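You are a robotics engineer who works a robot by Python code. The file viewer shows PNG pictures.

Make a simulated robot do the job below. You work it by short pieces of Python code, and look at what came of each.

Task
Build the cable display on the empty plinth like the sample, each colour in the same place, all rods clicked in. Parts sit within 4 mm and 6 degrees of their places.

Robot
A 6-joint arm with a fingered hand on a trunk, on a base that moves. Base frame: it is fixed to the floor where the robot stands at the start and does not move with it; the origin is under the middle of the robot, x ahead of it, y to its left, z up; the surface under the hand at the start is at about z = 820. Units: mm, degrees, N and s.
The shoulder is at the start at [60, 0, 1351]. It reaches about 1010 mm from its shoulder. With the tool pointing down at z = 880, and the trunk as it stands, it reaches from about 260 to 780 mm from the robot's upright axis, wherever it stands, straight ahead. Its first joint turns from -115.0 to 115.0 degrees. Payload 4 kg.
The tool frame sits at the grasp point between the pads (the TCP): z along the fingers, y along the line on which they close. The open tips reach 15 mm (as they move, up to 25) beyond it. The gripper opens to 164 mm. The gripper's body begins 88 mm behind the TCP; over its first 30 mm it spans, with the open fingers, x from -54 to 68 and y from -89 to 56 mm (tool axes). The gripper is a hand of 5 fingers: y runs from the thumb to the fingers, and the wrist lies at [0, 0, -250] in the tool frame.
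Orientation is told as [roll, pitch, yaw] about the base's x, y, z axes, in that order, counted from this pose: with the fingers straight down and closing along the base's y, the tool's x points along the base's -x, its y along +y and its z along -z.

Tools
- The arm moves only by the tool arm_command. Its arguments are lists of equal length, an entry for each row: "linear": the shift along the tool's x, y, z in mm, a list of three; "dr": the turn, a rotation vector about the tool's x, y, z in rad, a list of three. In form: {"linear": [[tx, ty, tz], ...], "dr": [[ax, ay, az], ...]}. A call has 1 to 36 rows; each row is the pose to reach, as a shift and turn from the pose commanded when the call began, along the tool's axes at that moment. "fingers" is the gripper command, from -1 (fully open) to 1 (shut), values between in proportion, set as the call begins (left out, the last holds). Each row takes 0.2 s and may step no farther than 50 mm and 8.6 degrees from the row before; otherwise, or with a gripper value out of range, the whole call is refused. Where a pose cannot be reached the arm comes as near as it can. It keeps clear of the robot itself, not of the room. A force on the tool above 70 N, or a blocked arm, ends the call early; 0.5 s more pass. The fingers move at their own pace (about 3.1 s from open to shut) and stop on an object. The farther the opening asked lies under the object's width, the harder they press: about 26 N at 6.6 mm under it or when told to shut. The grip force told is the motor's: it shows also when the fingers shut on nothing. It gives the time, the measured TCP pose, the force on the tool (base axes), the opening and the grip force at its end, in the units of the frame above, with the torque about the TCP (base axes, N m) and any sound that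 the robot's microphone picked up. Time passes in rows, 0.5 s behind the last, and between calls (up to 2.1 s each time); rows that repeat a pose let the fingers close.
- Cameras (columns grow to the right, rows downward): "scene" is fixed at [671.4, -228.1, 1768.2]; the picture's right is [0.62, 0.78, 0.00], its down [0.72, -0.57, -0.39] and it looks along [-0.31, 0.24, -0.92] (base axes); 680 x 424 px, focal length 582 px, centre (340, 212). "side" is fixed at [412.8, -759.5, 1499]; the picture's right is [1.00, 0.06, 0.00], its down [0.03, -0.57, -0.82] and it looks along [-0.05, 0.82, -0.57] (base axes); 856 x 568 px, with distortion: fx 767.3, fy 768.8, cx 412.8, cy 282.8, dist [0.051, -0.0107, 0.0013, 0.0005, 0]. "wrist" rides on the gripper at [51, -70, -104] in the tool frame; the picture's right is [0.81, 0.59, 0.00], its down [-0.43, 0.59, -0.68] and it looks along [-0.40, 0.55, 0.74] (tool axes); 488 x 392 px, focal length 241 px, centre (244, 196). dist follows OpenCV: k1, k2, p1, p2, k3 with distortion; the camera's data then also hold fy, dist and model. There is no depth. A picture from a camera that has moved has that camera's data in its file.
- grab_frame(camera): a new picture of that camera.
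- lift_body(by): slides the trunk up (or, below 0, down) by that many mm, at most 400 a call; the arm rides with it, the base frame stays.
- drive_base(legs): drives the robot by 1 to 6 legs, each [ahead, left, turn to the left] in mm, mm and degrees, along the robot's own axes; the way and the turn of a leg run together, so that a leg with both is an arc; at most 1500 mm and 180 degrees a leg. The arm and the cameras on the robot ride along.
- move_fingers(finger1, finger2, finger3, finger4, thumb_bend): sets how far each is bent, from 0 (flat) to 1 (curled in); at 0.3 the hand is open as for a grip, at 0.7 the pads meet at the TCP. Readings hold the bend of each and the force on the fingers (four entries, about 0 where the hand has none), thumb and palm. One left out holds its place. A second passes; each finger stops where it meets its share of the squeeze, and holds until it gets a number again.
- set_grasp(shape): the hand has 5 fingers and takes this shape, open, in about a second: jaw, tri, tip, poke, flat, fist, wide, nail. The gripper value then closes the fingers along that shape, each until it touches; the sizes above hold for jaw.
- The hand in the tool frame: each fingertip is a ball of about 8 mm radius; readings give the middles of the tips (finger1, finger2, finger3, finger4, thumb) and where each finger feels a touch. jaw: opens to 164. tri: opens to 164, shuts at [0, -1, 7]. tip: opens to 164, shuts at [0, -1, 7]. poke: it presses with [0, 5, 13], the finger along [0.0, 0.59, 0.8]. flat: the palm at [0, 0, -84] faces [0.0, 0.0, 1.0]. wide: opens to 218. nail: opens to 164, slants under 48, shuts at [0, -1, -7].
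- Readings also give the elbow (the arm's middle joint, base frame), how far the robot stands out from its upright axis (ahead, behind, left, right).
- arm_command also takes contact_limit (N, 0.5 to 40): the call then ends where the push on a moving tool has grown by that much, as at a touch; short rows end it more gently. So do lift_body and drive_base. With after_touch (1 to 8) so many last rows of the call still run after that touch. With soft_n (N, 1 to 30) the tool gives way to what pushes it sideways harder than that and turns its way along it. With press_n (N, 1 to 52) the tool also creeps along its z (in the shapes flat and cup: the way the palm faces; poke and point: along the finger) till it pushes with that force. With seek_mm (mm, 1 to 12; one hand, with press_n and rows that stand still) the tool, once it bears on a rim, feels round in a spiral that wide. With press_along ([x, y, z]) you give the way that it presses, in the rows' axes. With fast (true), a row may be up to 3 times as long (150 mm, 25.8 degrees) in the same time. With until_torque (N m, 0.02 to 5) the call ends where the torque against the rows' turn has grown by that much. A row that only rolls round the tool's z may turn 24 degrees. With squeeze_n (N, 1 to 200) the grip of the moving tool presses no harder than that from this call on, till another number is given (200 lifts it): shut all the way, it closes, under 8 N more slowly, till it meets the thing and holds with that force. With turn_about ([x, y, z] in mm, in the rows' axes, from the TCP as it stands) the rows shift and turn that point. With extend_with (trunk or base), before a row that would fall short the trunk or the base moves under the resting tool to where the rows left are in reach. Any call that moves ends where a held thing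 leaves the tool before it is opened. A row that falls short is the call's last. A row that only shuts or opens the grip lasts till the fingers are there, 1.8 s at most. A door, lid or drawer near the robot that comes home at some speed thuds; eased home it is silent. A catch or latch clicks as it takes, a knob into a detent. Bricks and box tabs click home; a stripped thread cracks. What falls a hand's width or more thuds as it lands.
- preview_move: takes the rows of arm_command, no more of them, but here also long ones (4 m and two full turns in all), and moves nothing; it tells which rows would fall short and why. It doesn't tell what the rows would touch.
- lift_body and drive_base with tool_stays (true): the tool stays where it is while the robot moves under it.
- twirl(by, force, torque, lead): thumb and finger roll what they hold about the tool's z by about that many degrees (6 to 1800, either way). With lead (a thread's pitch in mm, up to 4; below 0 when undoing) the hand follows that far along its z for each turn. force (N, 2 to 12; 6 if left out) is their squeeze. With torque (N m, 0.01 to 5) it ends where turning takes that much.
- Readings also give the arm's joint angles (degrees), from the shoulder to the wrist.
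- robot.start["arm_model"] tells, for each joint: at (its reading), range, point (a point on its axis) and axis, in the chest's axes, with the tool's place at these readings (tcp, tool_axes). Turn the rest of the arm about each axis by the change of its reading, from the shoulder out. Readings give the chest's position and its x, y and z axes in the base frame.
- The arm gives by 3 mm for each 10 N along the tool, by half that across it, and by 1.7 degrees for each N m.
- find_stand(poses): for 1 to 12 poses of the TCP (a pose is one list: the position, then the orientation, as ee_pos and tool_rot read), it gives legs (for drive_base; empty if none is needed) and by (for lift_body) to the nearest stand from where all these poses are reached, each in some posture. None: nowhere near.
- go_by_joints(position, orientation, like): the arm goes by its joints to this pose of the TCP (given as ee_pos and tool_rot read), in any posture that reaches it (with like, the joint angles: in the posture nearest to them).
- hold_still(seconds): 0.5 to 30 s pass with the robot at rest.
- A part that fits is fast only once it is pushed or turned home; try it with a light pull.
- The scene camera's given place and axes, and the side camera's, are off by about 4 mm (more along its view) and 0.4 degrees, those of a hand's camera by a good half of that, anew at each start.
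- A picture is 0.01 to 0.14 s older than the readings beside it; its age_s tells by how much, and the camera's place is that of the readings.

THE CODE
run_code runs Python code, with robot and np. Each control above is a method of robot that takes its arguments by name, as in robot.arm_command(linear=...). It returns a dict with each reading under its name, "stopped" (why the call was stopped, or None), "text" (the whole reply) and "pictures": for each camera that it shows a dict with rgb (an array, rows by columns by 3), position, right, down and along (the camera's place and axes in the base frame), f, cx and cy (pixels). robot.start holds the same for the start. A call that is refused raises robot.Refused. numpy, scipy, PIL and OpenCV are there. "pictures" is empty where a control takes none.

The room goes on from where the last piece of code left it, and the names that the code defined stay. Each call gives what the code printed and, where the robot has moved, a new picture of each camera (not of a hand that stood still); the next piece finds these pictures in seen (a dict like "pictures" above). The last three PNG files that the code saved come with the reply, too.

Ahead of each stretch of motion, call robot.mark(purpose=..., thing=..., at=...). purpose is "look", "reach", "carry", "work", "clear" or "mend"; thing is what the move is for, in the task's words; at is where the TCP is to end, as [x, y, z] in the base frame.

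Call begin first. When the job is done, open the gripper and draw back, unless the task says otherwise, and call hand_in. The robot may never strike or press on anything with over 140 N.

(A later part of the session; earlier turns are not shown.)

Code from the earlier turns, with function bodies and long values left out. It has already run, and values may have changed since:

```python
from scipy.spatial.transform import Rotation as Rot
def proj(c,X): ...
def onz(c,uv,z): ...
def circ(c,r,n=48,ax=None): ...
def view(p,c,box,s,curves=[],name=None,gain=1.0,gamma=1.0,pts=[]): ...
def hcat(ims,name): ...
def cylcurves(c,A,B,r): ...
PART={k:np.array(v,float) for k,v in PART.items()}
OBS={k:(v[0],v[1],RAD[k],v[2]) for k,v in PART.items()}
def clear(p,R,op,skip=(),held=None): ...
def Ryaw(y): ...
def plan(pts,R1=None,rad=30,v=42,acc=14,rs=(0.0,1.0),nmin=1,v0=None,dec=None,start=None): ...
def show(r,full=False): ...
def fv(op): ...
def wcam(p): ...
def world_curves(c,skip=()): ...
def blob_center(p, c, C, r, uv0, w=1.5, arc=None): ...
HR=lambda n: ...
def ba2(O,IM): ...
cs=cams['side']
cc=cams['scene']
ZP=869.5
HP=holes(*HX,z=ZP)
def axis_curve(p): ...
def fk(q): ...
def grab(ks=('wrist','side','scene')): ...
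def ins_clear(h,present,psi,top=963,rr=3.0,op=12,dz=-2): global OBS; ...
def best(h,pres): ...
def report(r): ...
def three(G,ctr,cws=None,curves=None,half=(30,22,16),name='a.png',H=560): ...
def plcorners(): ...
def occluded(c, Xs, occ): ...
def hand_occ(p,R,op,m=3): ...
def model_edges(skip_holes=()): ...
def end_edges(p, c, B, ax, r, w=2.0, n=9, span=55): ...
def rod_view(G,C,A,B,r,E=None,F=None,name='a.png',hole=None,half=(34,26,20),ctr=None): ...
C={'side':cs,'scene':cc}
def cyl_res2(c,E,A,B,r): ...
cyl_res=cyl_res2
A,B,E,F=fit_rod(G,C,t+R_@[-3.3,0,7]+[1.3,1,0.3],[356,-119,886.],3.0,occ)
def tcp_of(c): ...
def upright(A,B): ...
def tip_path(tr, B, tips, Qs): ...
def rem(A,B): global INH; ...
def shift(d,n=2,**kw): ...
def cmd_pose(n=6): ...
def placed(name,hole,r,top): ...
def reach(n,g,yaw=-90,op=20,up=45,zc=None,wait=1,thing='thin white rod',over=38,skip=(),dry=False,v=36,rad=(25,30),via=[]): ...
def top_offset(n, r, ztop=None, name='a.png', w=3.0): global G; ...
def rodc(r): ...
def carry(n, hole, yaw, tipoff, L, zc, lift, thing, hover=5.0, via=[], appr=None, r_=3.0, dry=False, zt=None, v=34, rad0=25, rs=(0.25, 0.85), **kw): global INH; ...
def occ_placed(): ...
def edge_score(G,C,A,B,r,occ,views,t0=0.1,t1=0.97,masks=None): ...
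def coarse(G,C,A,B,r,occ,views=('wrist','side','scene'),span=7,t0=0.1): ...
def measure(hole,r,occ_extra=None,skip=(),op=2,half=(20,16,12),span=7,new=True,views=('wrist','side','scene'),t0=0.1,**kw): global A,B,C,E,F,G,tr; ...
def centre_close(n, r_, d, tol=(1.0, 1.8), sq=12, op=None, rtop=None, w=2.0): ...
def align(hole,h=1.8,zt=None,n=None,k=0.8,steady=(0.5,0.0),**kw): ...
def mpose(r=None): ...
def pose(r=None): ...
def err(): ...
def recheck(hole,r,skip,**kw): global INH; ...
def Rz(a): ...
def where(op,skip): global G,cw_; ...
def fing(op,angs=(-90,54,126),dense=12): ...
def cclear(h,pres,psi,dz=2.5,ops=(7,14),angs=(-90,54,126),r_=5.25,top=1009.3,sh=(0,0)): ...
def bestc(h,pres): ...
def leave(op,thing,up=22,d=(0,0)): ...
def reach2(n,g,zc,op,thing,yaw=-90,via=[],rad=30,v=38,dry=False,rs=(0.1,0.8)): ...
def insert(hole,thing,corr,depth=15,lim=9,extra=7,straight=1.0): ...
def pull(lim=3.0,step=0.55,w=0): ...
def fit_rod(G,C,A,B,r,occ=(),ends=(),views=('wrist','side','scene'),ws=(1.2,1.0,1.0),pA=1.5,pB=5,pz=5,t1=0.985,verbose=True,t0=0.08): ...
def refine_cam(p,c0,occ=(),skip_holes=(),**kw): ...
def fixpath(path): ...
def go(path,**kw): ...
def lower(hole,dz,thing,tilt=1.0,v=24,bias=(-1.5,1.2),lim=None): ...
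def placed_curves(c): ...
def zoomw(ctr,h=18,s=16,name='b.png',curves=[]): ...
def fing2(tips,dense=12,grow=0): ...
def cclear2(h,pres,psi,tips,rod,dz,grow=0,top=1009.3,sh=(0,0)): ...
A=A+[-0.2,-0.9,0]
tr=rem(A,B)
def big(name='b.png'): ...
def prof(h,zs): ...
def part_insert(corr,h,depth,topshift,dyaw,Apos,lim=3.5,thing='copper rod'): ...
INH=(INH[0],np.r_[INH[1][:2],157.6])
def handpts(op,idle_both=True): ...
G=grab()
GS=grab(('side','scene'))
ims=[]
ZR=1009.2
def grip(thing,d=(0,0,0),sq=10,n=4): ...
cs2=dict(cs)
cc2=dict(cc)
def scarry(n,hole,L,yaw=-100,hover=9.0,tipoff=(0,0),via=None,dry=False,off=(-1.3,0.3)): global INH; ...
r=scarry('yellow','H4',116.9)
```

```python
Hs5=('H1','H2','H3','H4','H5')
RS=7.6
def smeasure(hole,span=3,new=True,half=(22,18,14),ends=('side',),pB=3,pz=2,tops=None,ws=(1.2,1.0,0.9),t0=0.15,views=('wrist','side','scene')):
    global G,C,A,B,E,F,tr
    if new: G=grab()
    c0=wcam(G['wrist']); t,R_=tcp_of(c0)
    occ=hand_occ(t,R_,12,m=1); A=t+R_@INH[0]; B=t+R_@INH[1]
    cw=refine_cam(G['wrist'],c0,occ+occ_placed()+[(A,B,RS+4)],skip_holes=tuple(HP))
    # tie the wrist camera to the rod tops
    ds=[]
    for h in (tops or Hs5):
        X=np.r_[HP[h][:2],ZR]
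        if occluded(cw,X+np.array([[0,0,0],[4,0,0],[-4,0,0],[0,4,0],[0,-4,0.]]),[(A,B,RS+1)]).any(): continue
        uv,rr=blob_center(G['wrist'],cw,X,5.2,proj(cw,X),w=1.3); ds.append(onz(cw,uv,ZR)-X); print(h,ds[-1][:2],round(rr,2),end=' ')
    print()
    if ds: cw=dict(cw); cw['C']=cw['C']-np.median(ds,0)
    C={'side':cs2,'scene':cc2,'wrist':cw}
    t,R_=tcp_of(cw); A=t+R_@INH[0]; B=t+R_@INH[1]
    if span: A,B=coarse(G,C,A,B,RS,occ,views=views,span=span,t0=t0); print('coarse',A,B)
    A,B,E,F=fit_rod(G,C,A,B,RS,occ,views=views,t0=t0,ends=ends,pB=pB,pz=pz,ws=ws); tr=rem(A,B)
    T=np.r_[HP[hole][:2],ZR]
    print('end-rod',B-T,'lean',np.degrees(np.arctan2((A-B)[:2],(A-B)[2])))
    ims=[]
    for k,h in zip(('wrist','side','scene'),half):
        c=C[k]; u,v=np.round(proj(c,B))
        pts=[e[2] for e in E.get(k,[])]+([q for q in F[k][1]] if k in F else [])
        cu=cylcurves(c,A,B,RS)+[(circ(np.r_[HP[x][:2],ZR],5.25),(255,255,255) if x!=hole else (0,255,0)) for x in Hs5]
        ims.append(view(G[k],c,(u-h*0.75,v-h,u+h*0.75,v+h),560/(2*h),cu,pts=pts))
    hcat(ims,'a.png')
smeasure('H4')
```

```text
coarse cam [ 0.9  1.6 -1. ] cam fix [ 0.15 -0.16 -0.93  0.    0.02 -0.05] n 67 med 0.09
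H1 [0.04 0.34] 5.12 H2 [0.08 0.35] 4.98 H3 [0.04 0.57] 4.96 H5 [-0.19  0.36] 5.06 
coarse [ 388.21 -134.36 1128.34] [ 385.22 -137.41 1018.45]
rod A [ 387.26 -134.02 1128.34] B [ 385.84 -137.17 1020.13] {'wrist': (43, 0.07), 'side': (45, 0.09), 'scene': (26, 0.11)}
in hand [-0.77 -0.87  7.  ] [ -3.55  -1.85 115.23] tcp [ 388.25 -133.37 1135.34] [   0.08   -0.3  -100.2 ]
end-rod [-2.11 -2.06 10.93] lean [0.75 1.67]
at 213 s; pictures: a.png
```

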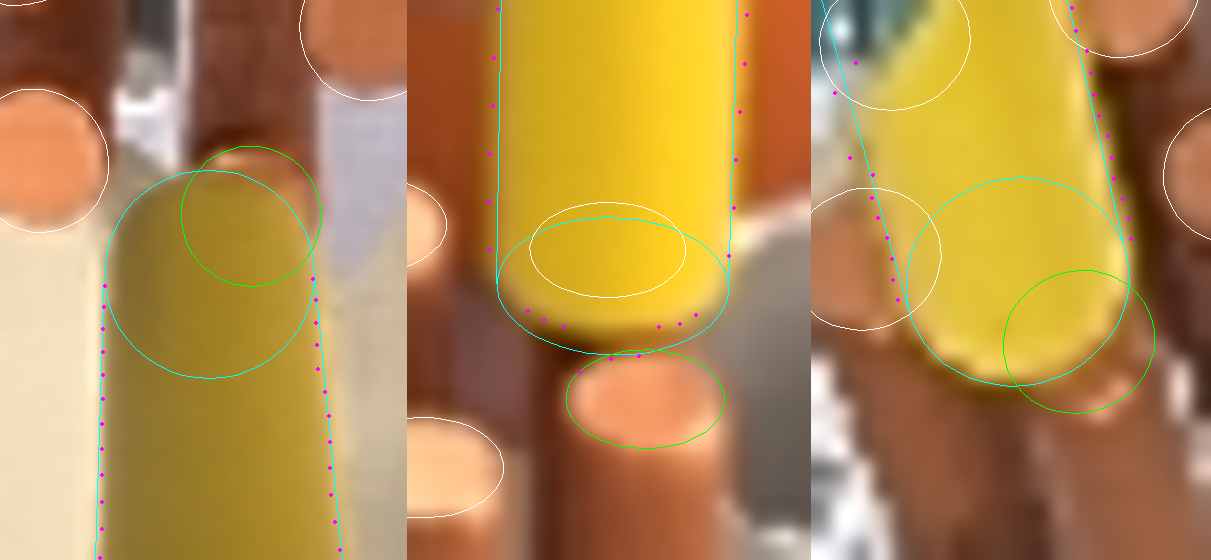

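```python
def snudge(n,hole,hto,gain=1.0,tilt=1.0,bias=(0,0),us=(0.55,0.9,1.0),uz=(0.2,0.6,1.0)):
    T=np.r_[HP[hole][:2],ZR]; e=(T-B)[:2]*gain+np.array(bias); dz=B[2]-ZR-hto; Q=upright(A,B).as_rotvec()*tilt
    path=tip_path(tr,B,[B+np.r_[e*a,-dz*z] for a,z in zip(us,uz)],[Rot.from_rotvec(Q*a) for a in us])
    robot.mark(purpose="carry",thing=n+" sleeve",at=path[-1][0].round(1).tolist())
    r=go(path); err(); return r
B=B+(A-B)/np.linalg.norm(A-B)*1.5; tr=rem(A,B)
r=snudge('yellow','H4',3.5,gain=0.9)
smeasure('H4',span=0,pB=1.2,pz=0.5,ends=())
```

```text
in hand [-0.77 -0.87  7.  ] [ -3.51  -1.84 113.73] tcp [ 388.25 -133.37 1135.34] [   0.08   -0.3  -100.2 ]
t 214.3 | ee_pos [384.3, -136.2, 1126.4] | tool_rot [0.6, 1.7, -100.1] | ft_force [-0.5, 0.1, -0.3] | moment [-0.03, 0.01, 0.01] | grip_width 11.7 | gripper_force 8.9 | finger forces [0.0, 5.8, 4.9, 0.1, 9.2, 0.0]  
   >> touch: [-, [3.7, 5.7, 6.7], [-4.9, 6.2, 6.2], -, [0.4, -8.3, 6.1]]
   >> joints allow a turn about the tool's z of: [190.0, -150.0]
cmd [ 387.2  -135.98 1126.22] meas-cmd [-2.9  -0.22  0.18]
coarse cam [ 1.6  1.6 -2.5] cam fix [-0.02  0.09  0.14 -0.   -0.01 -0.01] n 66 med 0.09
H1 [0.22 0.32] 5.03 H2 [0.37 0.48] 4.9 H3 [0.16 0.33] 4.87 H5 [0.21 0.62] 4.89 
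rod A [ 387.72 -134.87 1118.29] B [ 388.   -134.78 1011.53] {'wrist': (41, 0.07), 'side': (46, 0.03), 'scene': (29, 0.07)}
in hand [-0.67 -1.1   7.  ] [ -3.67  -1.81 113.72] tcp [ 388.82 -134.59 1125.32] [   0.53    1.68 -100.13]
end-rod [0.06 0.33 2.33] lean [-0.15 -0.05]
at 214 s; pictures: scene, wrist, side, a.png
```

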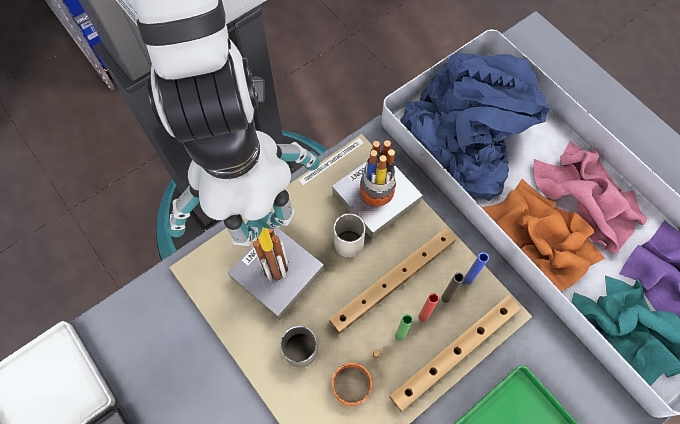

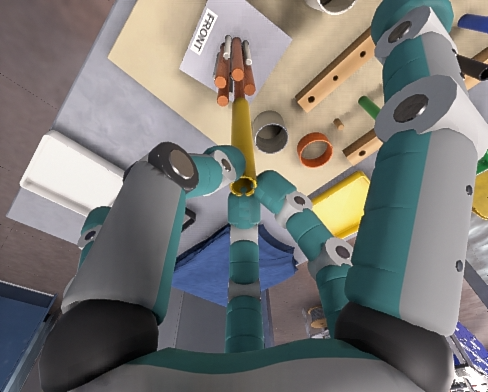

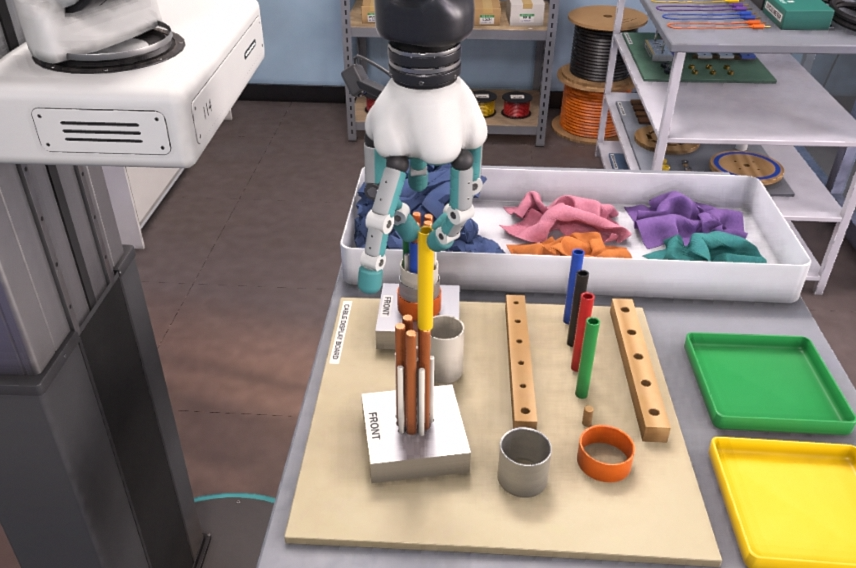

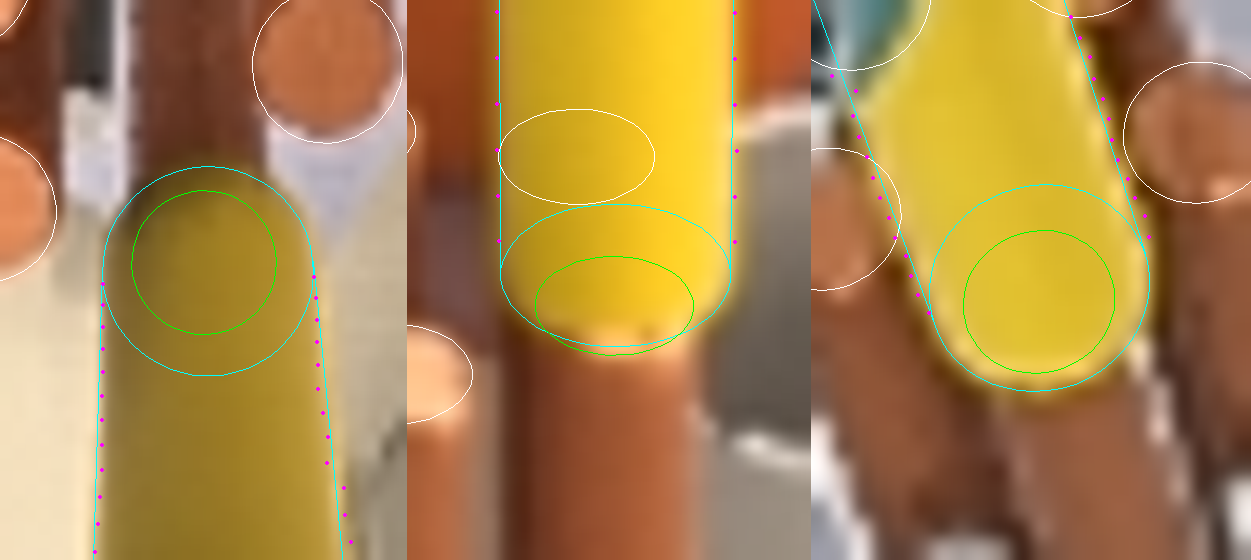

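```python
def thread(n,hole,corr,h,zend=1026.0,drift=(-0.9,0.7),lim=2.5):
    p,R=pose(); D=tr[2]-zend; e=np.array(corr,float)
    zs=[0.45*h,h+0.3,h+2.5,h+6]+list(np.linspace(h+6,D-3,7)[1:])+[D]
    path=[(p+np.r_[e+np.array(drift)*max(0,z-h-3)/100,-z],R) for z in zs]
    robot.mark(purpose="carry",thing=n+" sleeve",at=path[-1][0].round(1).tolist())
    r=go(path,contact_limit=lim); print('went',round(p[2]-pose()[0][2],1),'of',round(D,1)); return r
r=thread('yellow','H4',(-0.05,-0.4),2.8)
```

```text
t 218.7 | ee_pos [386.3, -135.9, 1048.5] | tool_rot [0.6, 1.7, -100.1] | ft_force [0.4, 2.1, -0.9] | moment [0.02, -0.05, 0.05] | grip_width 10.8 | gripper_force 9.9 | finger forces [0.0, 6.4, 4.9, 0.0, 8.6, 0.0] | STOP stopped in row 10: the force on the tool changed by as much as was asked; the commanded pose now lies on the row's line, as far along as the tool got
   >> touch: [-, [4.3, 5.4, 7.0], [-3.6, 6.2, 5.3], -, [0.0, -7.4, 6.4]]
   >> joints allow a turn about the tool's z of: [190.0, -150.0]
   >> stopped in row 10: the force on the tool changed by as much as was asked; the commanded pose now lies on the row's line, as far along as the tool got
went 77.5 of 99.3
at 219 s; pictures: scene, wrist, side
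```

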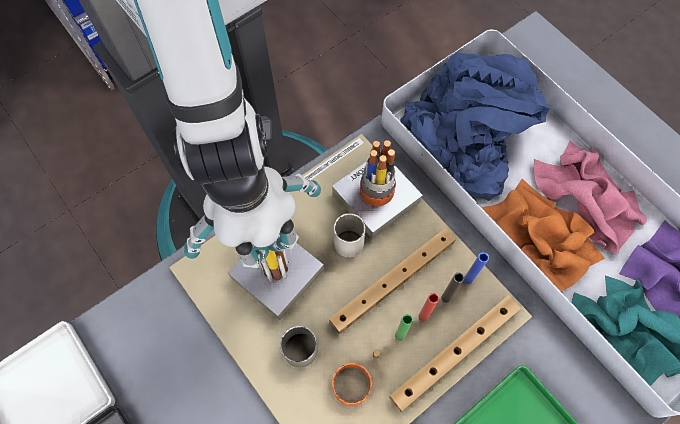

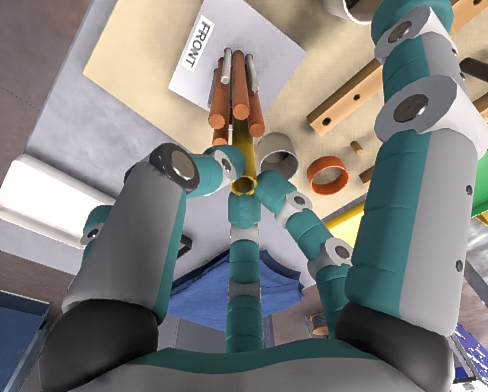

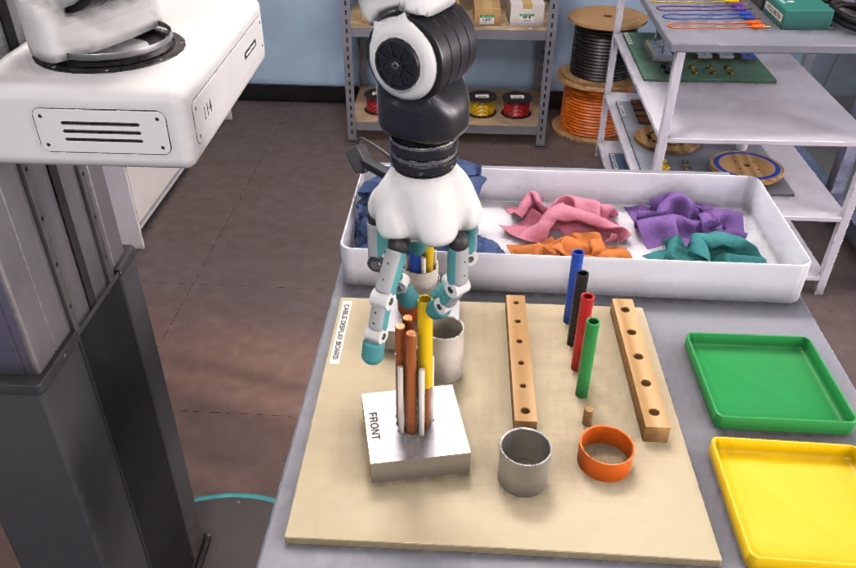

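```python
t,R_=where(12,tuple(HP))
print(t+R_@INH[0]-HP['H4'], t+R_@INH[1]-HP['H4'])
```

```text
coarse cam [ 2.3  2.3 -1. ] cam fix [-0.19 -0.12 -0.47 -0.02 -0.02  0.02] n 63 med 0.08
true [ 388.46 -135.42 1046.92] [   0.53    1.67 -100.24]
cmd [ 386.39 -135.7  1048.71] meas-cmd [-0.09 -0.2  -0.21]
[ -0.59  -0.59 170.39] [-0.31 -0.52 63.63]
at 219 s; pictures: none, as the robot has not moved
```

```python
p,R=pose()
robot.mark(purpose="carry",thing="yellow sleeve",at=(p+[0.3,0.6,-21]).round(1).tolist())
r=go([(p+[0.3,0.5,-9],R),(p+[0.3,0.6,-18],R),(p+[0.3,0.6,-21],R)],contact_limit=4.5)
def letgo(thing,op=24,up=14,d=(0,0)):
    p,R=pose(); robot.mark(purpose="clear",thing=thing,at=(p+[d[0],d[1],up]).round(1).tolist())
    return go([(p,R),(p+[0,0,0.3*up],R),(p+[d[0],d[1],up],R)],op=op)
if r['stopped'] is None:
    r=letgo("yellow sleeve",op=24,up=12,d=(2,0.5))
    G=grab()
    u,v=proj(cs2,np.r_[HP['h0'][:2],940]); X=HP['H4']
    cu=cylcurves(cs2,np.r_[X[:2],ZP+115],X,7.6)
    u2,v2=proj(cs2,[370.4,88.1,940])
    hcat([view(G['side'],cs2,(u-35,v-75,u+35,v+65),6,cu),view(G['side'],cs2,(u-35,v-75,u+35,v+65),6)],'b.png')
```

```text
t 220.3 | ee_pos [387.4, -135.2, 1028.1] | tool_rot [0.6, 1.6, -100.2] | ft_force [0.3, 0.0, 0.8] | moment [0.03, 0.01, -0.02] | grip_width 10.8 | gripper_force 9.8 | finger forces [0.0, 6.0, 5.3, 0.0, 9.0, 0.1]  
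   >> touch: [-, [4.2, 5.5, 6.7], [-3.7, 6.3, 5.9], -, [-0.5, -7.8, 5.8]]
   >> joints allow a turn about the tool's z of: [190.0, -150.0]
t 222.2 | ee_pos [388.8, -134.6, 1040.0] | tool_rot [0.6, 1.6, -100.1] | ft_force [0.6, -0.7, -0.3] | moment [0.01, 0.01, 0.03] | grip_width 25.1 | gripper_force 0.0 | finger forces [0.1, 0.1, 0.1, 0.1, 0.0, 0.0]  
   >> joints allow a turn about the tool's z of: [190.0, -150.0]
at 222 s; pictures: scene, wrist, side, b.png
```

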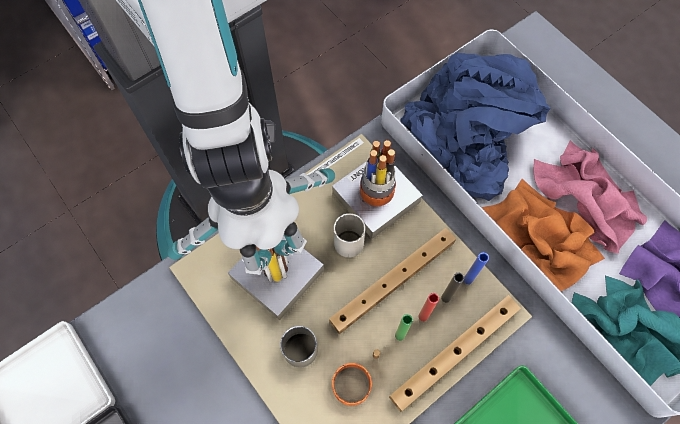

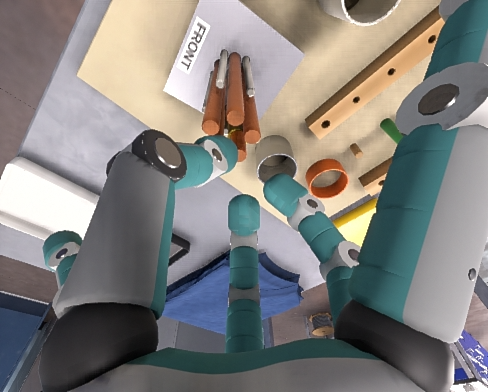

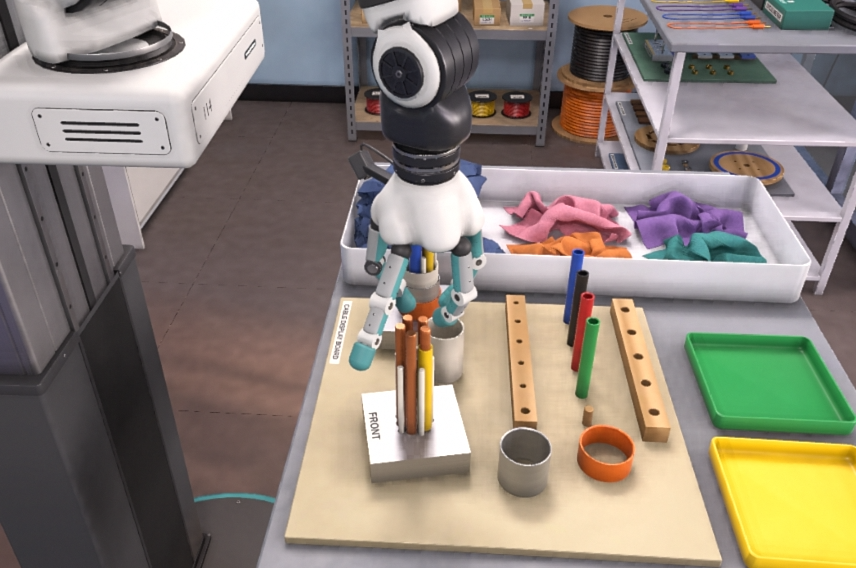

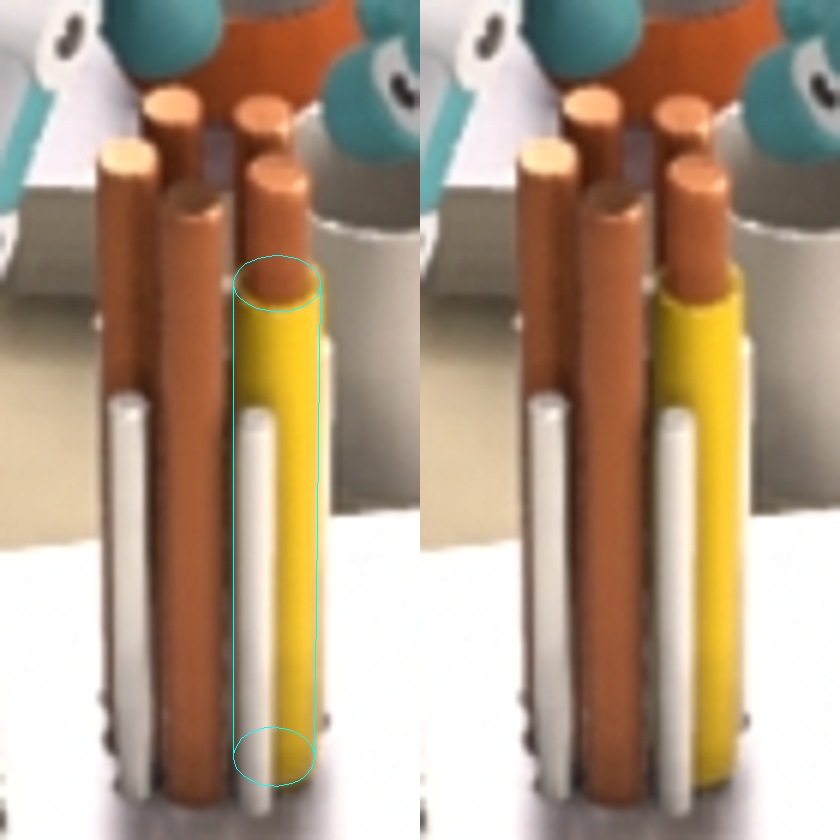

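```python
placed('yellow','H4',7.6,985)
PART['green']=np.array([579.1,-37.1,951.4]); PART['red']=np.array([579.1,12.8,951.4]); PART['black']=np.array([579.3,62.4,951.4]); PART['blue']=np.array([579.5,111.8,951.4])
def sreach(n,op=30,dry=False,up=2,z=950.7):
    g=np.r_[PART[n][:2]+[0,-0.3],z]; p,R=pose(); d=(g-p)[:2]; d/=np.linalg.norm(d)
    path=plan([[p[0]+55*d[0],p[1]+55*d[1],p[2]+up],[g[0],g[1],1005],g],Ryaw(-90),rad=[40,40],v=38,acc=13,dec=5,rs=(0.05,0.75))
    print(len(path),[clear(a,b,op,skip=(n,)) for a,b in path])
    if dry: return
    robot.mark(purpose="reach",thing=n+" sleeve",at=g.round(1).tolist())
    r=go(path,op=op); err(); return top_offset(n,7.6)
o=sreach('green')
```

```text
12 [(12.3, 'c3'), (12.1, 'c4'), (30.2, 'c4'), (51.2, 'c5'), (74.2, 'c5'), (70.0, 'red'), (52.4, 'red'), (37.0, 'black'), (20.8, 'black'), (13.5, 'black'), (12.5, 'black'), (12.5, 'black')]
end error [-0.18  0.27 -0.01]
t 225.1 | ee_pos [578.3, -36.8, 950.7] | tool_rot [-0.1, 0.0, -89.9] | ft_force [-0.7, -0.2, -0.1] | moment [0.0, -0.03, -0.01] | grip_width 30.9 | gripper_force 0.1 | finger forces [0.0, 0.0, 0.0, 0.0, 0.0, 0.0]  
   >> joints allow a turn about the tool's z of: [170.0, -160.0]
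cmd [579.1  -37.23 950.86] meas-cmd [-0.8   0.43 -0.16]
top at [579.7  -37.44 951.4 ] r 7.52 tcp [579.18 -37.47 951.59] offset (base) [ 0.51  0.04 -0.19]
at 225 s; pictures: scene, wrist, side, a.png
```

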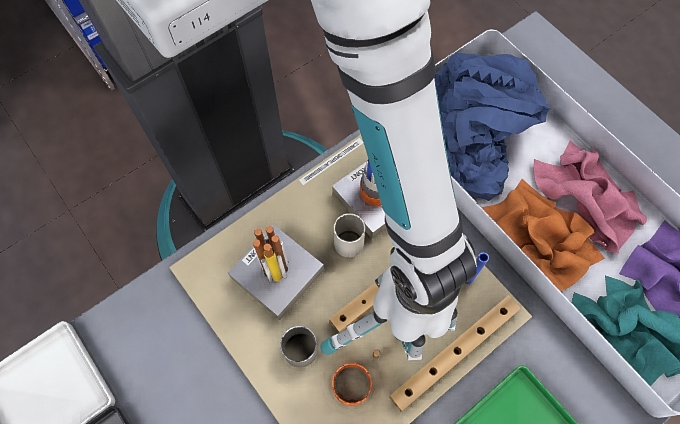

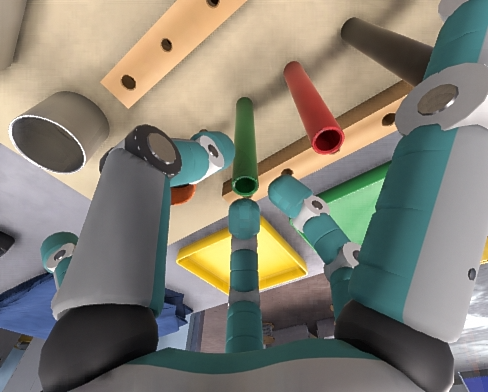

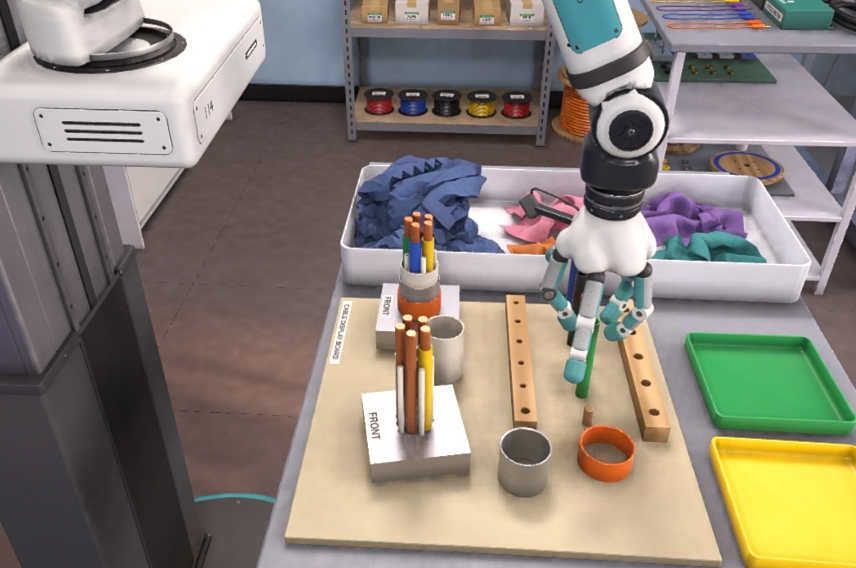

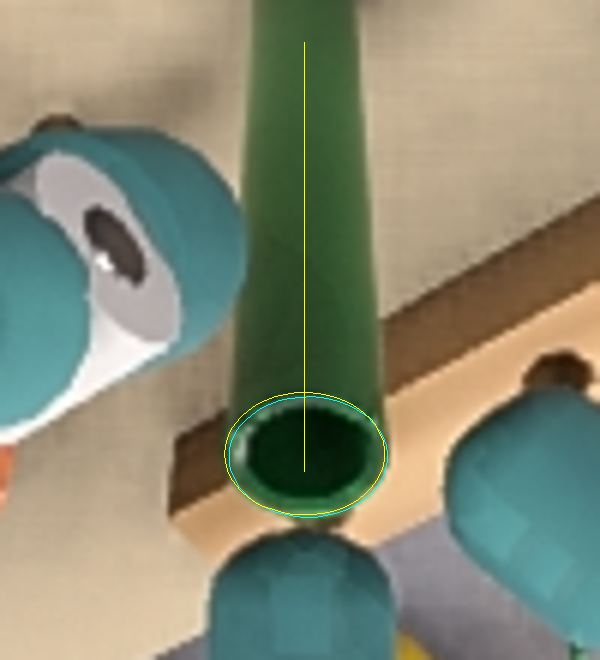

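```python
def scarry(n,hole,L,yaw=-100,hover=8.0,tipoff=(0,0),via=None,dry=False,off=(-1.0,-0.6)):
    global INH
    p,R=pose(); R1=Ryaw(yaw); OBS.pop(n,None)
    tt=R.T@np.array([tipoff[0],tipoff[1],-L]); INH=(np.array([-0.6,-0.9,7.0]),tt)
    tgt=np.r_[HP[hole][:2],ZR+hover]-R1@tt+[off[0],off[1],0]
    d=(p-tgt)[:2]; d/=np.linalg.norm(d); zc=tgt[2]+16
    pts=[[p[0],p[1],p[2]+72]]+(via or [])+[[tgt[0]+72*d[0],tgt[1]+72*d[1],zc],[tgt[0],tgt[1],zc],tgt]
    path=plan(pts,R1,rad=[42]+[50]*len(via or [])+[40,14],v=34,acc=9,dec=5,rs=(0.25,0.85))
    print('rows',len(path),'clear',[clear(a_,b_,12,held=(L+7.6,7.6),skip=[k for k in OBS if k.startswith('rk')]+['plinth']) for a_,b_ in path])
    if dry: return
    robot.mark(purpose="carry",thing=n+" sleeve",at=np.round(tgt,1).tolist())
    r=go(path); err(); return r
r=grip("green sleeve",(0.8,0.4,-0.2))
if sum(t is not None for t in r['touch'])==3 and r['grip_width']>9:
    r=scarry('green','H1',115.0)
    smeasure('H1',ends=(),pz=0.5)
```

```text
t 227.0 | ee_pos [579.7, -35.8, 949.8] | tool_rot [-0.1, 0.0, -89.9] | ft_force [-0.2, 0.8, -0.8] | moment [0.0, 0.0, -0.02] | grip_width 11.0 | gripper_force 7.4 | finger forces [0.0, 4.7, 3.5, 0.0, 7.0, 0.1]  
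   >> mean force: [0.05, 0.02, -0.09]
   >> touch: [-, [3.7, 6.5, 6.9], [-5.2, 5.9, 6.4], -, [-0.7, -7.4, 7.1]]
   >> joints allow a turn about the tool's z of: [170.0, -160.0]
rows 16 clear [(-0.2, 'mat'), (14.1, 'mat'), (33.0, 'black'), (39.4, 'red'), (53.2, 'red'), (73.9, 'red'), (95.1, 'c5'), (90.1, 'w5'), (64.6, 'c4'), (40.6, 'c4'), (23.0, 'c4'), (16.3, 'c4'), (17.0, 'c3'), (12.0, 'c1'), (4.2, 'c1'), (0.3, 'c1')]
end error [-0.08 -0.09 -0.64]
t 230.5 | ee_pos [359.9, -134.6, 1132.8] | tool_rot [-0.1, 0.0, -99.9] | ft_force [-0.7, -0.5, 0.9] | moment [0.02, 0.0, 0.0] | grip_width 10.6 | gripper_force 9.4 | finger forces [0.1, 6.3, 4.8, 0.0, 9.3, 0.0]  
   >> touch: [-, [5.6, 5.7, 6.8], [-5.1, 7.0, 6.1], -, [0.2, -7.2, 6.0]]
   >> joints allow a turn about the tool's z of: [180.0, -160.0]
cmd [ 360.37 -132.8  1132.52] meas-cmd [-0.47 -1.8   0.28]
coarse cam [ 2.3  1.6 -2.5] cam fix [-0.24  0.11  1.14 -0.01  0.02 -0.01] n 71 med 0.08
H2 [-0.07  0.53] 4.94 H3 [-0.48  0.54] 4.89 H4 [-0.63  0.5 ] 5.02 
coarse [ 362.36 -133.61 1124.23] [ 361.81 -135.62 1016.23]
rod A [ 362.16 -132.69 1124.23] B [ 361.59 -135.57 1016.23] {'wrist': (41, 0.05), 'side': (46, 0.05), 'scene': (27, 0.29)}
in hand [-0.43 -0.63  7.  ] [ -3.11  -0.49 115.01] tcp [ 362.87 -132.37 1131.23] [ -0.1   -0.13 -99.97]
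end-rod [-0.1  -3.5   7.03] lean [0.3  1.53]
at 231 s; pictures: scene, wrist, side, a.png
```

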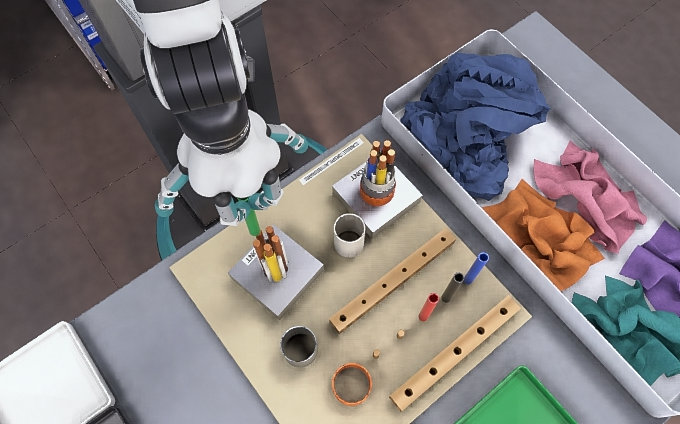

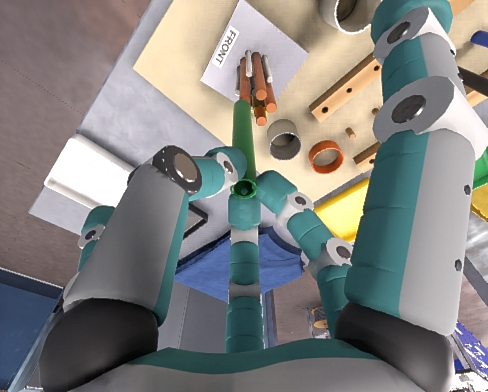

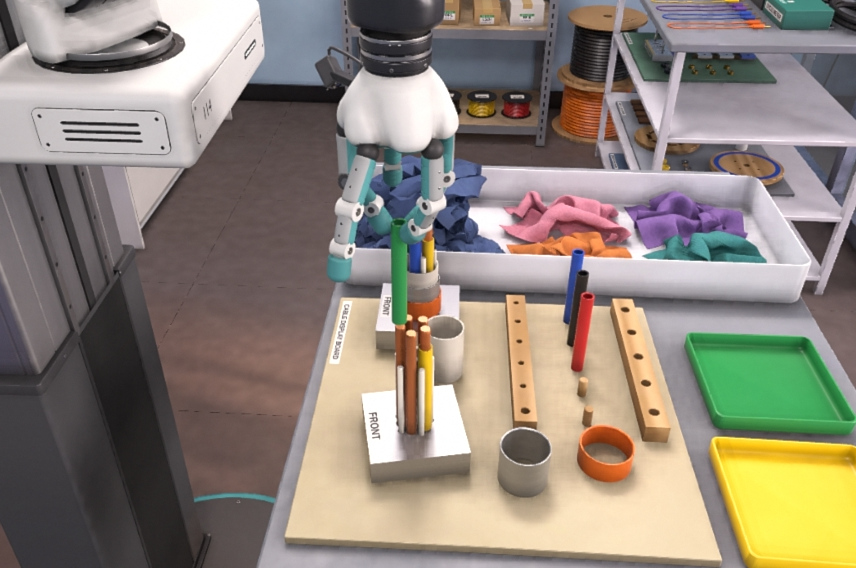

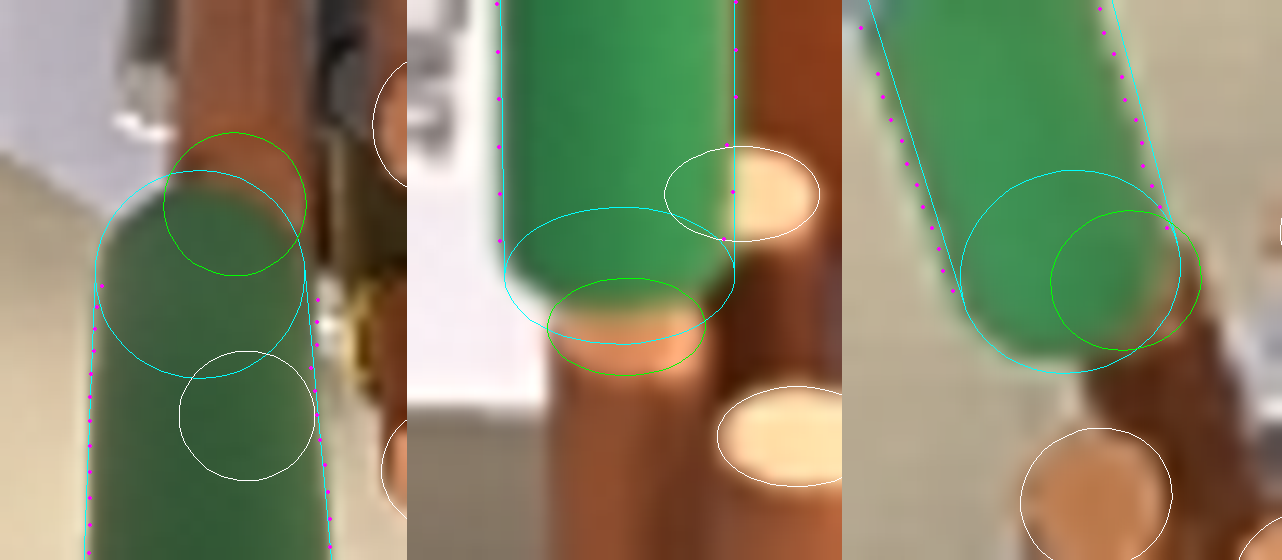

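```python
B=B+(A-B)/np.linalg.norm(A-B)*2.3; tr=rem(A,B)
r=snudge('green','H1',3.5,gain=0.9)
smeasure('H1',span=0,pB=1.2,pz=0.5,ends=())
```

```text
in hand [-0.43 -0.63  7.  ] [ -3.06  -0.5  112.71] tcp [ 362.87 -132.37 1131.23] [ -0.1   -0.13 -99.97]
t 231.6 | ee_pos [357.4, -133.2, 1125.5] | tool_rot [0.0, 1.7, -100.0] | ft_force [-0.3, 0.8, 0.4] | moment [0.0, 0.0, 0.01] | grip_width 10.6 | gripper_force 10.0 | finger forces [0.0, 6.3, 4.9, 0.0, 9.4, 0.0]  
   >> touch: [-, [4.6, 6.4, 6.8], [-4.5, 8.2, 5.8], -, [0.7, -6.4, 6.3]]
   >> joints allow a turn about the tool's z of: [190.0, -150.0]
cmd [ 360.03 -132.68 1126.68] meas-cmd [-2.63 -0.52 -1.18]
coarse cam [ 1.6  2.3 -1. ] cam fix [ 0.19 -0.33 -1.83  0.02 -0.01 -0.01] n 74 med 0.09
H2 [-0.05  0.44] 4.91 H3 [-0.33  0.28] 4.97 H4 [-0.58  0.37] 4.92 
rod A [ 359.79 -132.42 1118.06] B [ 360.97 -132.84 1012.32] {'wrist': (40, 0.05), 'side': (46, 0.07), 'scene': (31, 0.06)}
in hand [-0.32 -0.89  7.  ] [ -3.68   0.22 112.69] tcp [ 360.67 -132.46 1125.07] [  0.07   1.7  -99.95]
end-rod [-0.72 -0.77  3.12] lean [-0.64  0.23]
at 232 s; pictures: scene, wrist, side, a.png
```

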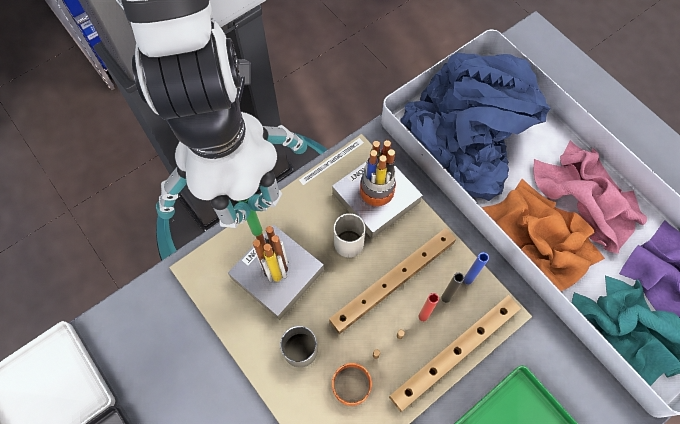

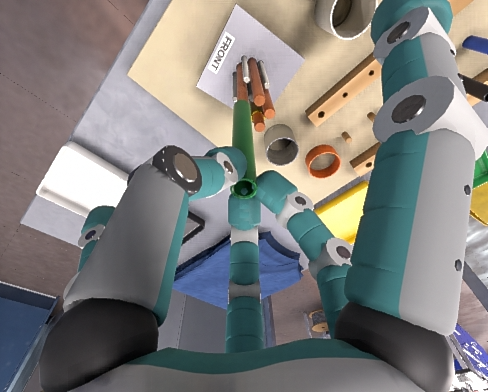

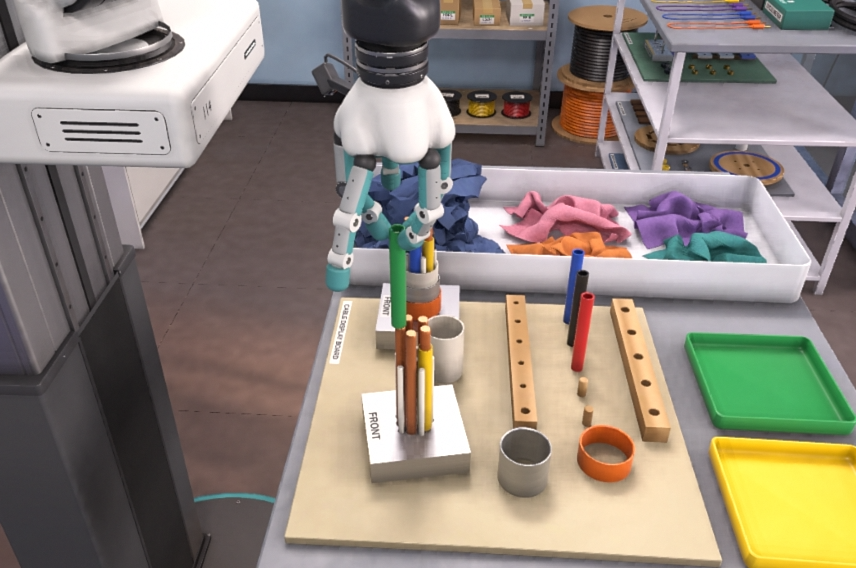

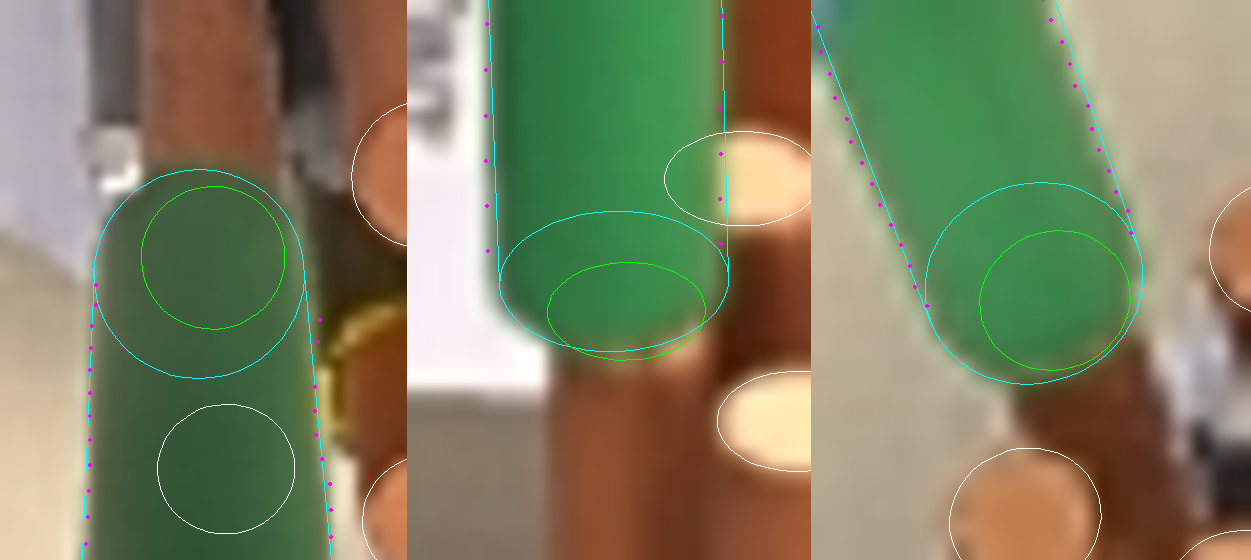

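```python
INH=(INH[0],np.r_[-3.1,-0.6,112.7])
smeasure('H1',span=0,pB=3,pz=0.5,ends=(),new=False,ws=(1.3,1.1,1.0,0.9))
```

```text
coarse cam [ 1.6  2.3 -1. ] cam fix [ 0.19 -0.33 -1.83  0.02 -0.01 -0.01] n 74 med 0.09
H2 [-0.05  0.44] 4.91 H3 [-0.33  0.28] 4.97 H4 [-0.58  0.37] 4.92 
rod A [ 359.78 -132.41 1118.06] B [ 360.98 -132.86 1012.33] {'wrist': (40, 0.05), 'side': (46, 0.07), 'scene': (31, 0.06)}
in hand [-0.31 -0.9   7.  ] [ -3.69   0.24 112.68] tcp [ 360.67 -132.46 1125.07] [  0.07   1.7  -99.95]
end-rod [-0.71 -0.79  3.13] lean [-0.66  0.24]
at 232 s; pictures: a.png
```

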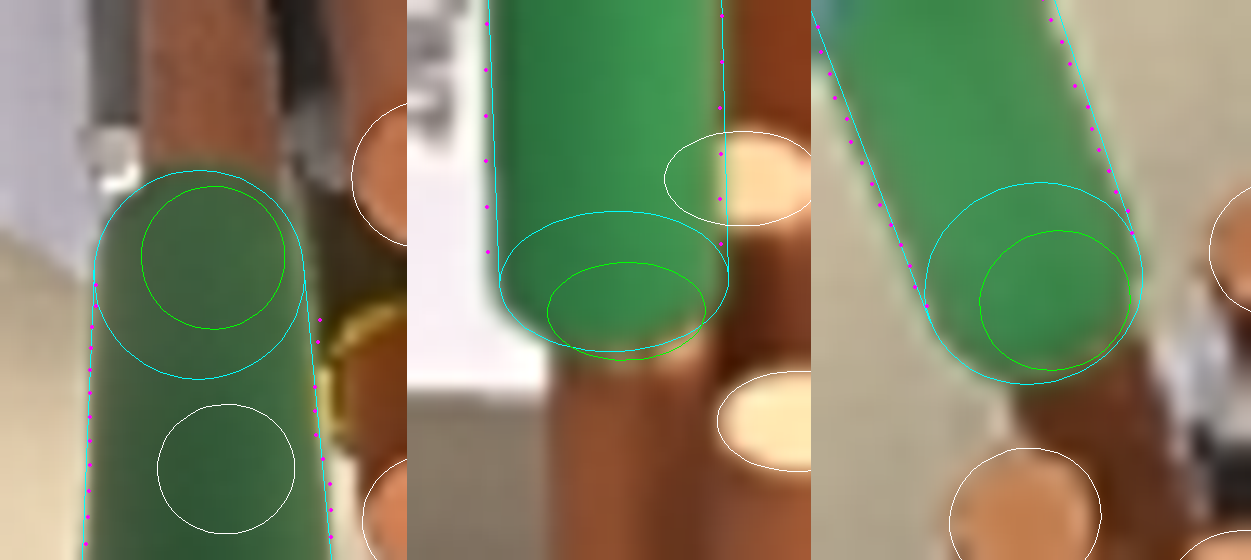

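```python
def sbig(name='b.png'):
    u,v=proj(cs2,(A+B)/2)
    hcat([view(G['side'],cs2,(u-16,v-56,u+16,v+70),7.5,cylcurves(cs2,A,B,RS),pts=[e[2] for e in E['side']]),view(G['side'],cs2,(u-16,v-56,u+16,v+70),7.5),
      view(G['wrist'],C['wrist'],(220,75,268,201),7.5,cylcurves(C['wrist'],A,B,RS),pts=[e[2] for e in E['wrist']])],name)
sbig()
for k in E: print(k,[(e[0],round(e[1],2),round(float(x),2)) for e,x in zip(E[k],cyl_res(C[k],E[k],A,B,RS+0.05))])
```

```text
wrist [(0, np.float64(0.16), 0.01), (0, np.float64(0.2), 0.0), (0, np.float64(0.23), 0.12), (0, np.float64(0.27), 0.07), (0, np.float64(0.3), -0.0), (0, np.float64(0.34), -0.02), (0, np.float64(0.37), 0.08), (0, np.float64(0.41), 0.03), (0, np.float64(0.44), 0.07), (0, np.float64(0.48), -0.03), (0, np.float64(0.51), 0.03), (0, np.float64(0.55), -0.08), (0, np.float64(0.59), -0.01), (0, np.float64(0.62), -0.16), (0, np.float64(0.66), -0.02), (0, np.float64(0.69), -0.18), (0, np.float64(0.73), -0.01), (0, np.float64(0.76), 0.02), (0, np.float64(0.8), 0.03), (0, np.float64(0.87), -0.21), (0, np.float64(0.9), 0.05), (1, np.float64(0.34), -0.39), (1, np.float64(0.37), 0.03), (1, np.float64(0.41), -0.47), (1, np.float64(0.44), 0.0), (1, np.float64(0.48), -0.19), (1, np.float64(0.51), 0.06), (1, np.float64(0.55), 0.04), (1, np.float64(0.59), 0.09), (1, np.float64(0.62), 0.02), (1, np.float64(0.66), 0.07), (1, np.float64(0.69), -0.05), (1, np.float64(0.73), 0.03), (1, np.float64(0.76), -0.34), (1, np.float64(0.8), -0.06), (1, np.float64(0.83), -0.54), (1, np.float64(0.87), -0.1), (1, np.float64(0.9), 0.04), (1, np.float64(0.94), 0.12), (1, np.float64(0.97), 0.12)]
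side [(0, np.float64(0.16), 0.02), (0, np.float64(0.2), -0.03), (0, np.float64(0.23), 0.04), (0, np.float64(0.27), -0.09), (0, np.float64(0.3), 0.06), (0, np.float64(0.34), -0.01), (0, np.float64(0.37), 0.09), (0, np.float64(0.41), -0.07), (0, np.float64(0.44), 0.1), (0, np.float64(0.48), 0.58), (0, np.float64(0.51), -0.08), (0, np.float64(0.55), 0.06), (0, np.float64(0.59), -0.06), (0, np.float64(0.62), 0.02), (0, np.float64(0.66), -0.38), (0, np.float64(0.69), 0.08), (0, np.float64(0.73), -0.43), (0, np.float64(0.76), 0.07), (0, np.float64(0.8), 0.05), (0, np.float64(0.83), -0.09), (0, np.float64(0.87), 0.16), (0, np.float64(0.9), -0.11), (0, np.float64(0.94), -0.01), (0, np.float64(0.97), -0.1), (1, np.float64(0.2), 0.06), (1, np.float64(0.23), -0.07), (1, np.float64(0.27), 0.07), (1, np.float64(0.3), -0.07), (1, np.float64(0.34), -0.3), (1, np.float64(0.41), -0.15), (1, np.float64(0.44), 0.0), (1, np.float64(0.48), -0.0), (1, np.float64(0.51), 0.0), (1, np.float64(0.55), -0.01), (1, np.float64(0.59), -0.13), (1, np.float64(0.62), -0.02), (1, np.float64(0.66), -0.28), (1, np.float64(0.69), -0.03), (1, np.float64(0.73), -0.46), (1, np.float64(0.76), -0.02), (1, np.float64(0.8), -0.55), (1, np.float64(0.83), -0.02), (1, np.float64(0.87), -0.62), (1, np.float64(0.9), -0.01), (1, np.float64(0.94), -0.7), (1, np.float64(0.97), -0.02)]
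scene [(0, np.float64(0.44), -0.51), (0, np.float64(0.51), 0.07), (0, np.float64(0.55), -0.24), (0, np.float64(0.59), 0.08), (0, np.float64(0.62), -0.53), (0, np.float64(0.66), 0.07), (0, np.float64(0.69), -0.44), (0, np.float64(0.73), 0.05), (0, np.float64(0.76), -0.55), (0, np.float64(0.8), 0.02), (0, np.float64(0.83), -0.34), (0, np.float64(0.87), 0.02), (0, np.float64(0.9), -0.48), (0, np.float64(0.94), -0.02), (0, np.float64(0.97), -0.44), (1, np.float64(0.44), 0.02), (1, np.float64(0.48), -0.25), (1, np.float64(0.51), -0.01), (1, np.float64(0.55), -0.31), (1, np.float64(0.59), 0.01), (1, np.float64(0.62), -0.25), (1, np.float64(0.66), 0.04), (1, np.float64(0.69), -0.1), (1, np.float64(0.73), 0.03), (1, np.float64(0.76), -0.07), (1, np.float64(0.8), 0.04), (1, np.float64(0.83), 0.0), (1, np.float64(0.87), -0.03), (1, np.float64(0.9), 0.01), (1, np.float64(0.94), 0.04), (1, np.float64(0.97), 0.29)]
at 232 s; pictures: b.png
```

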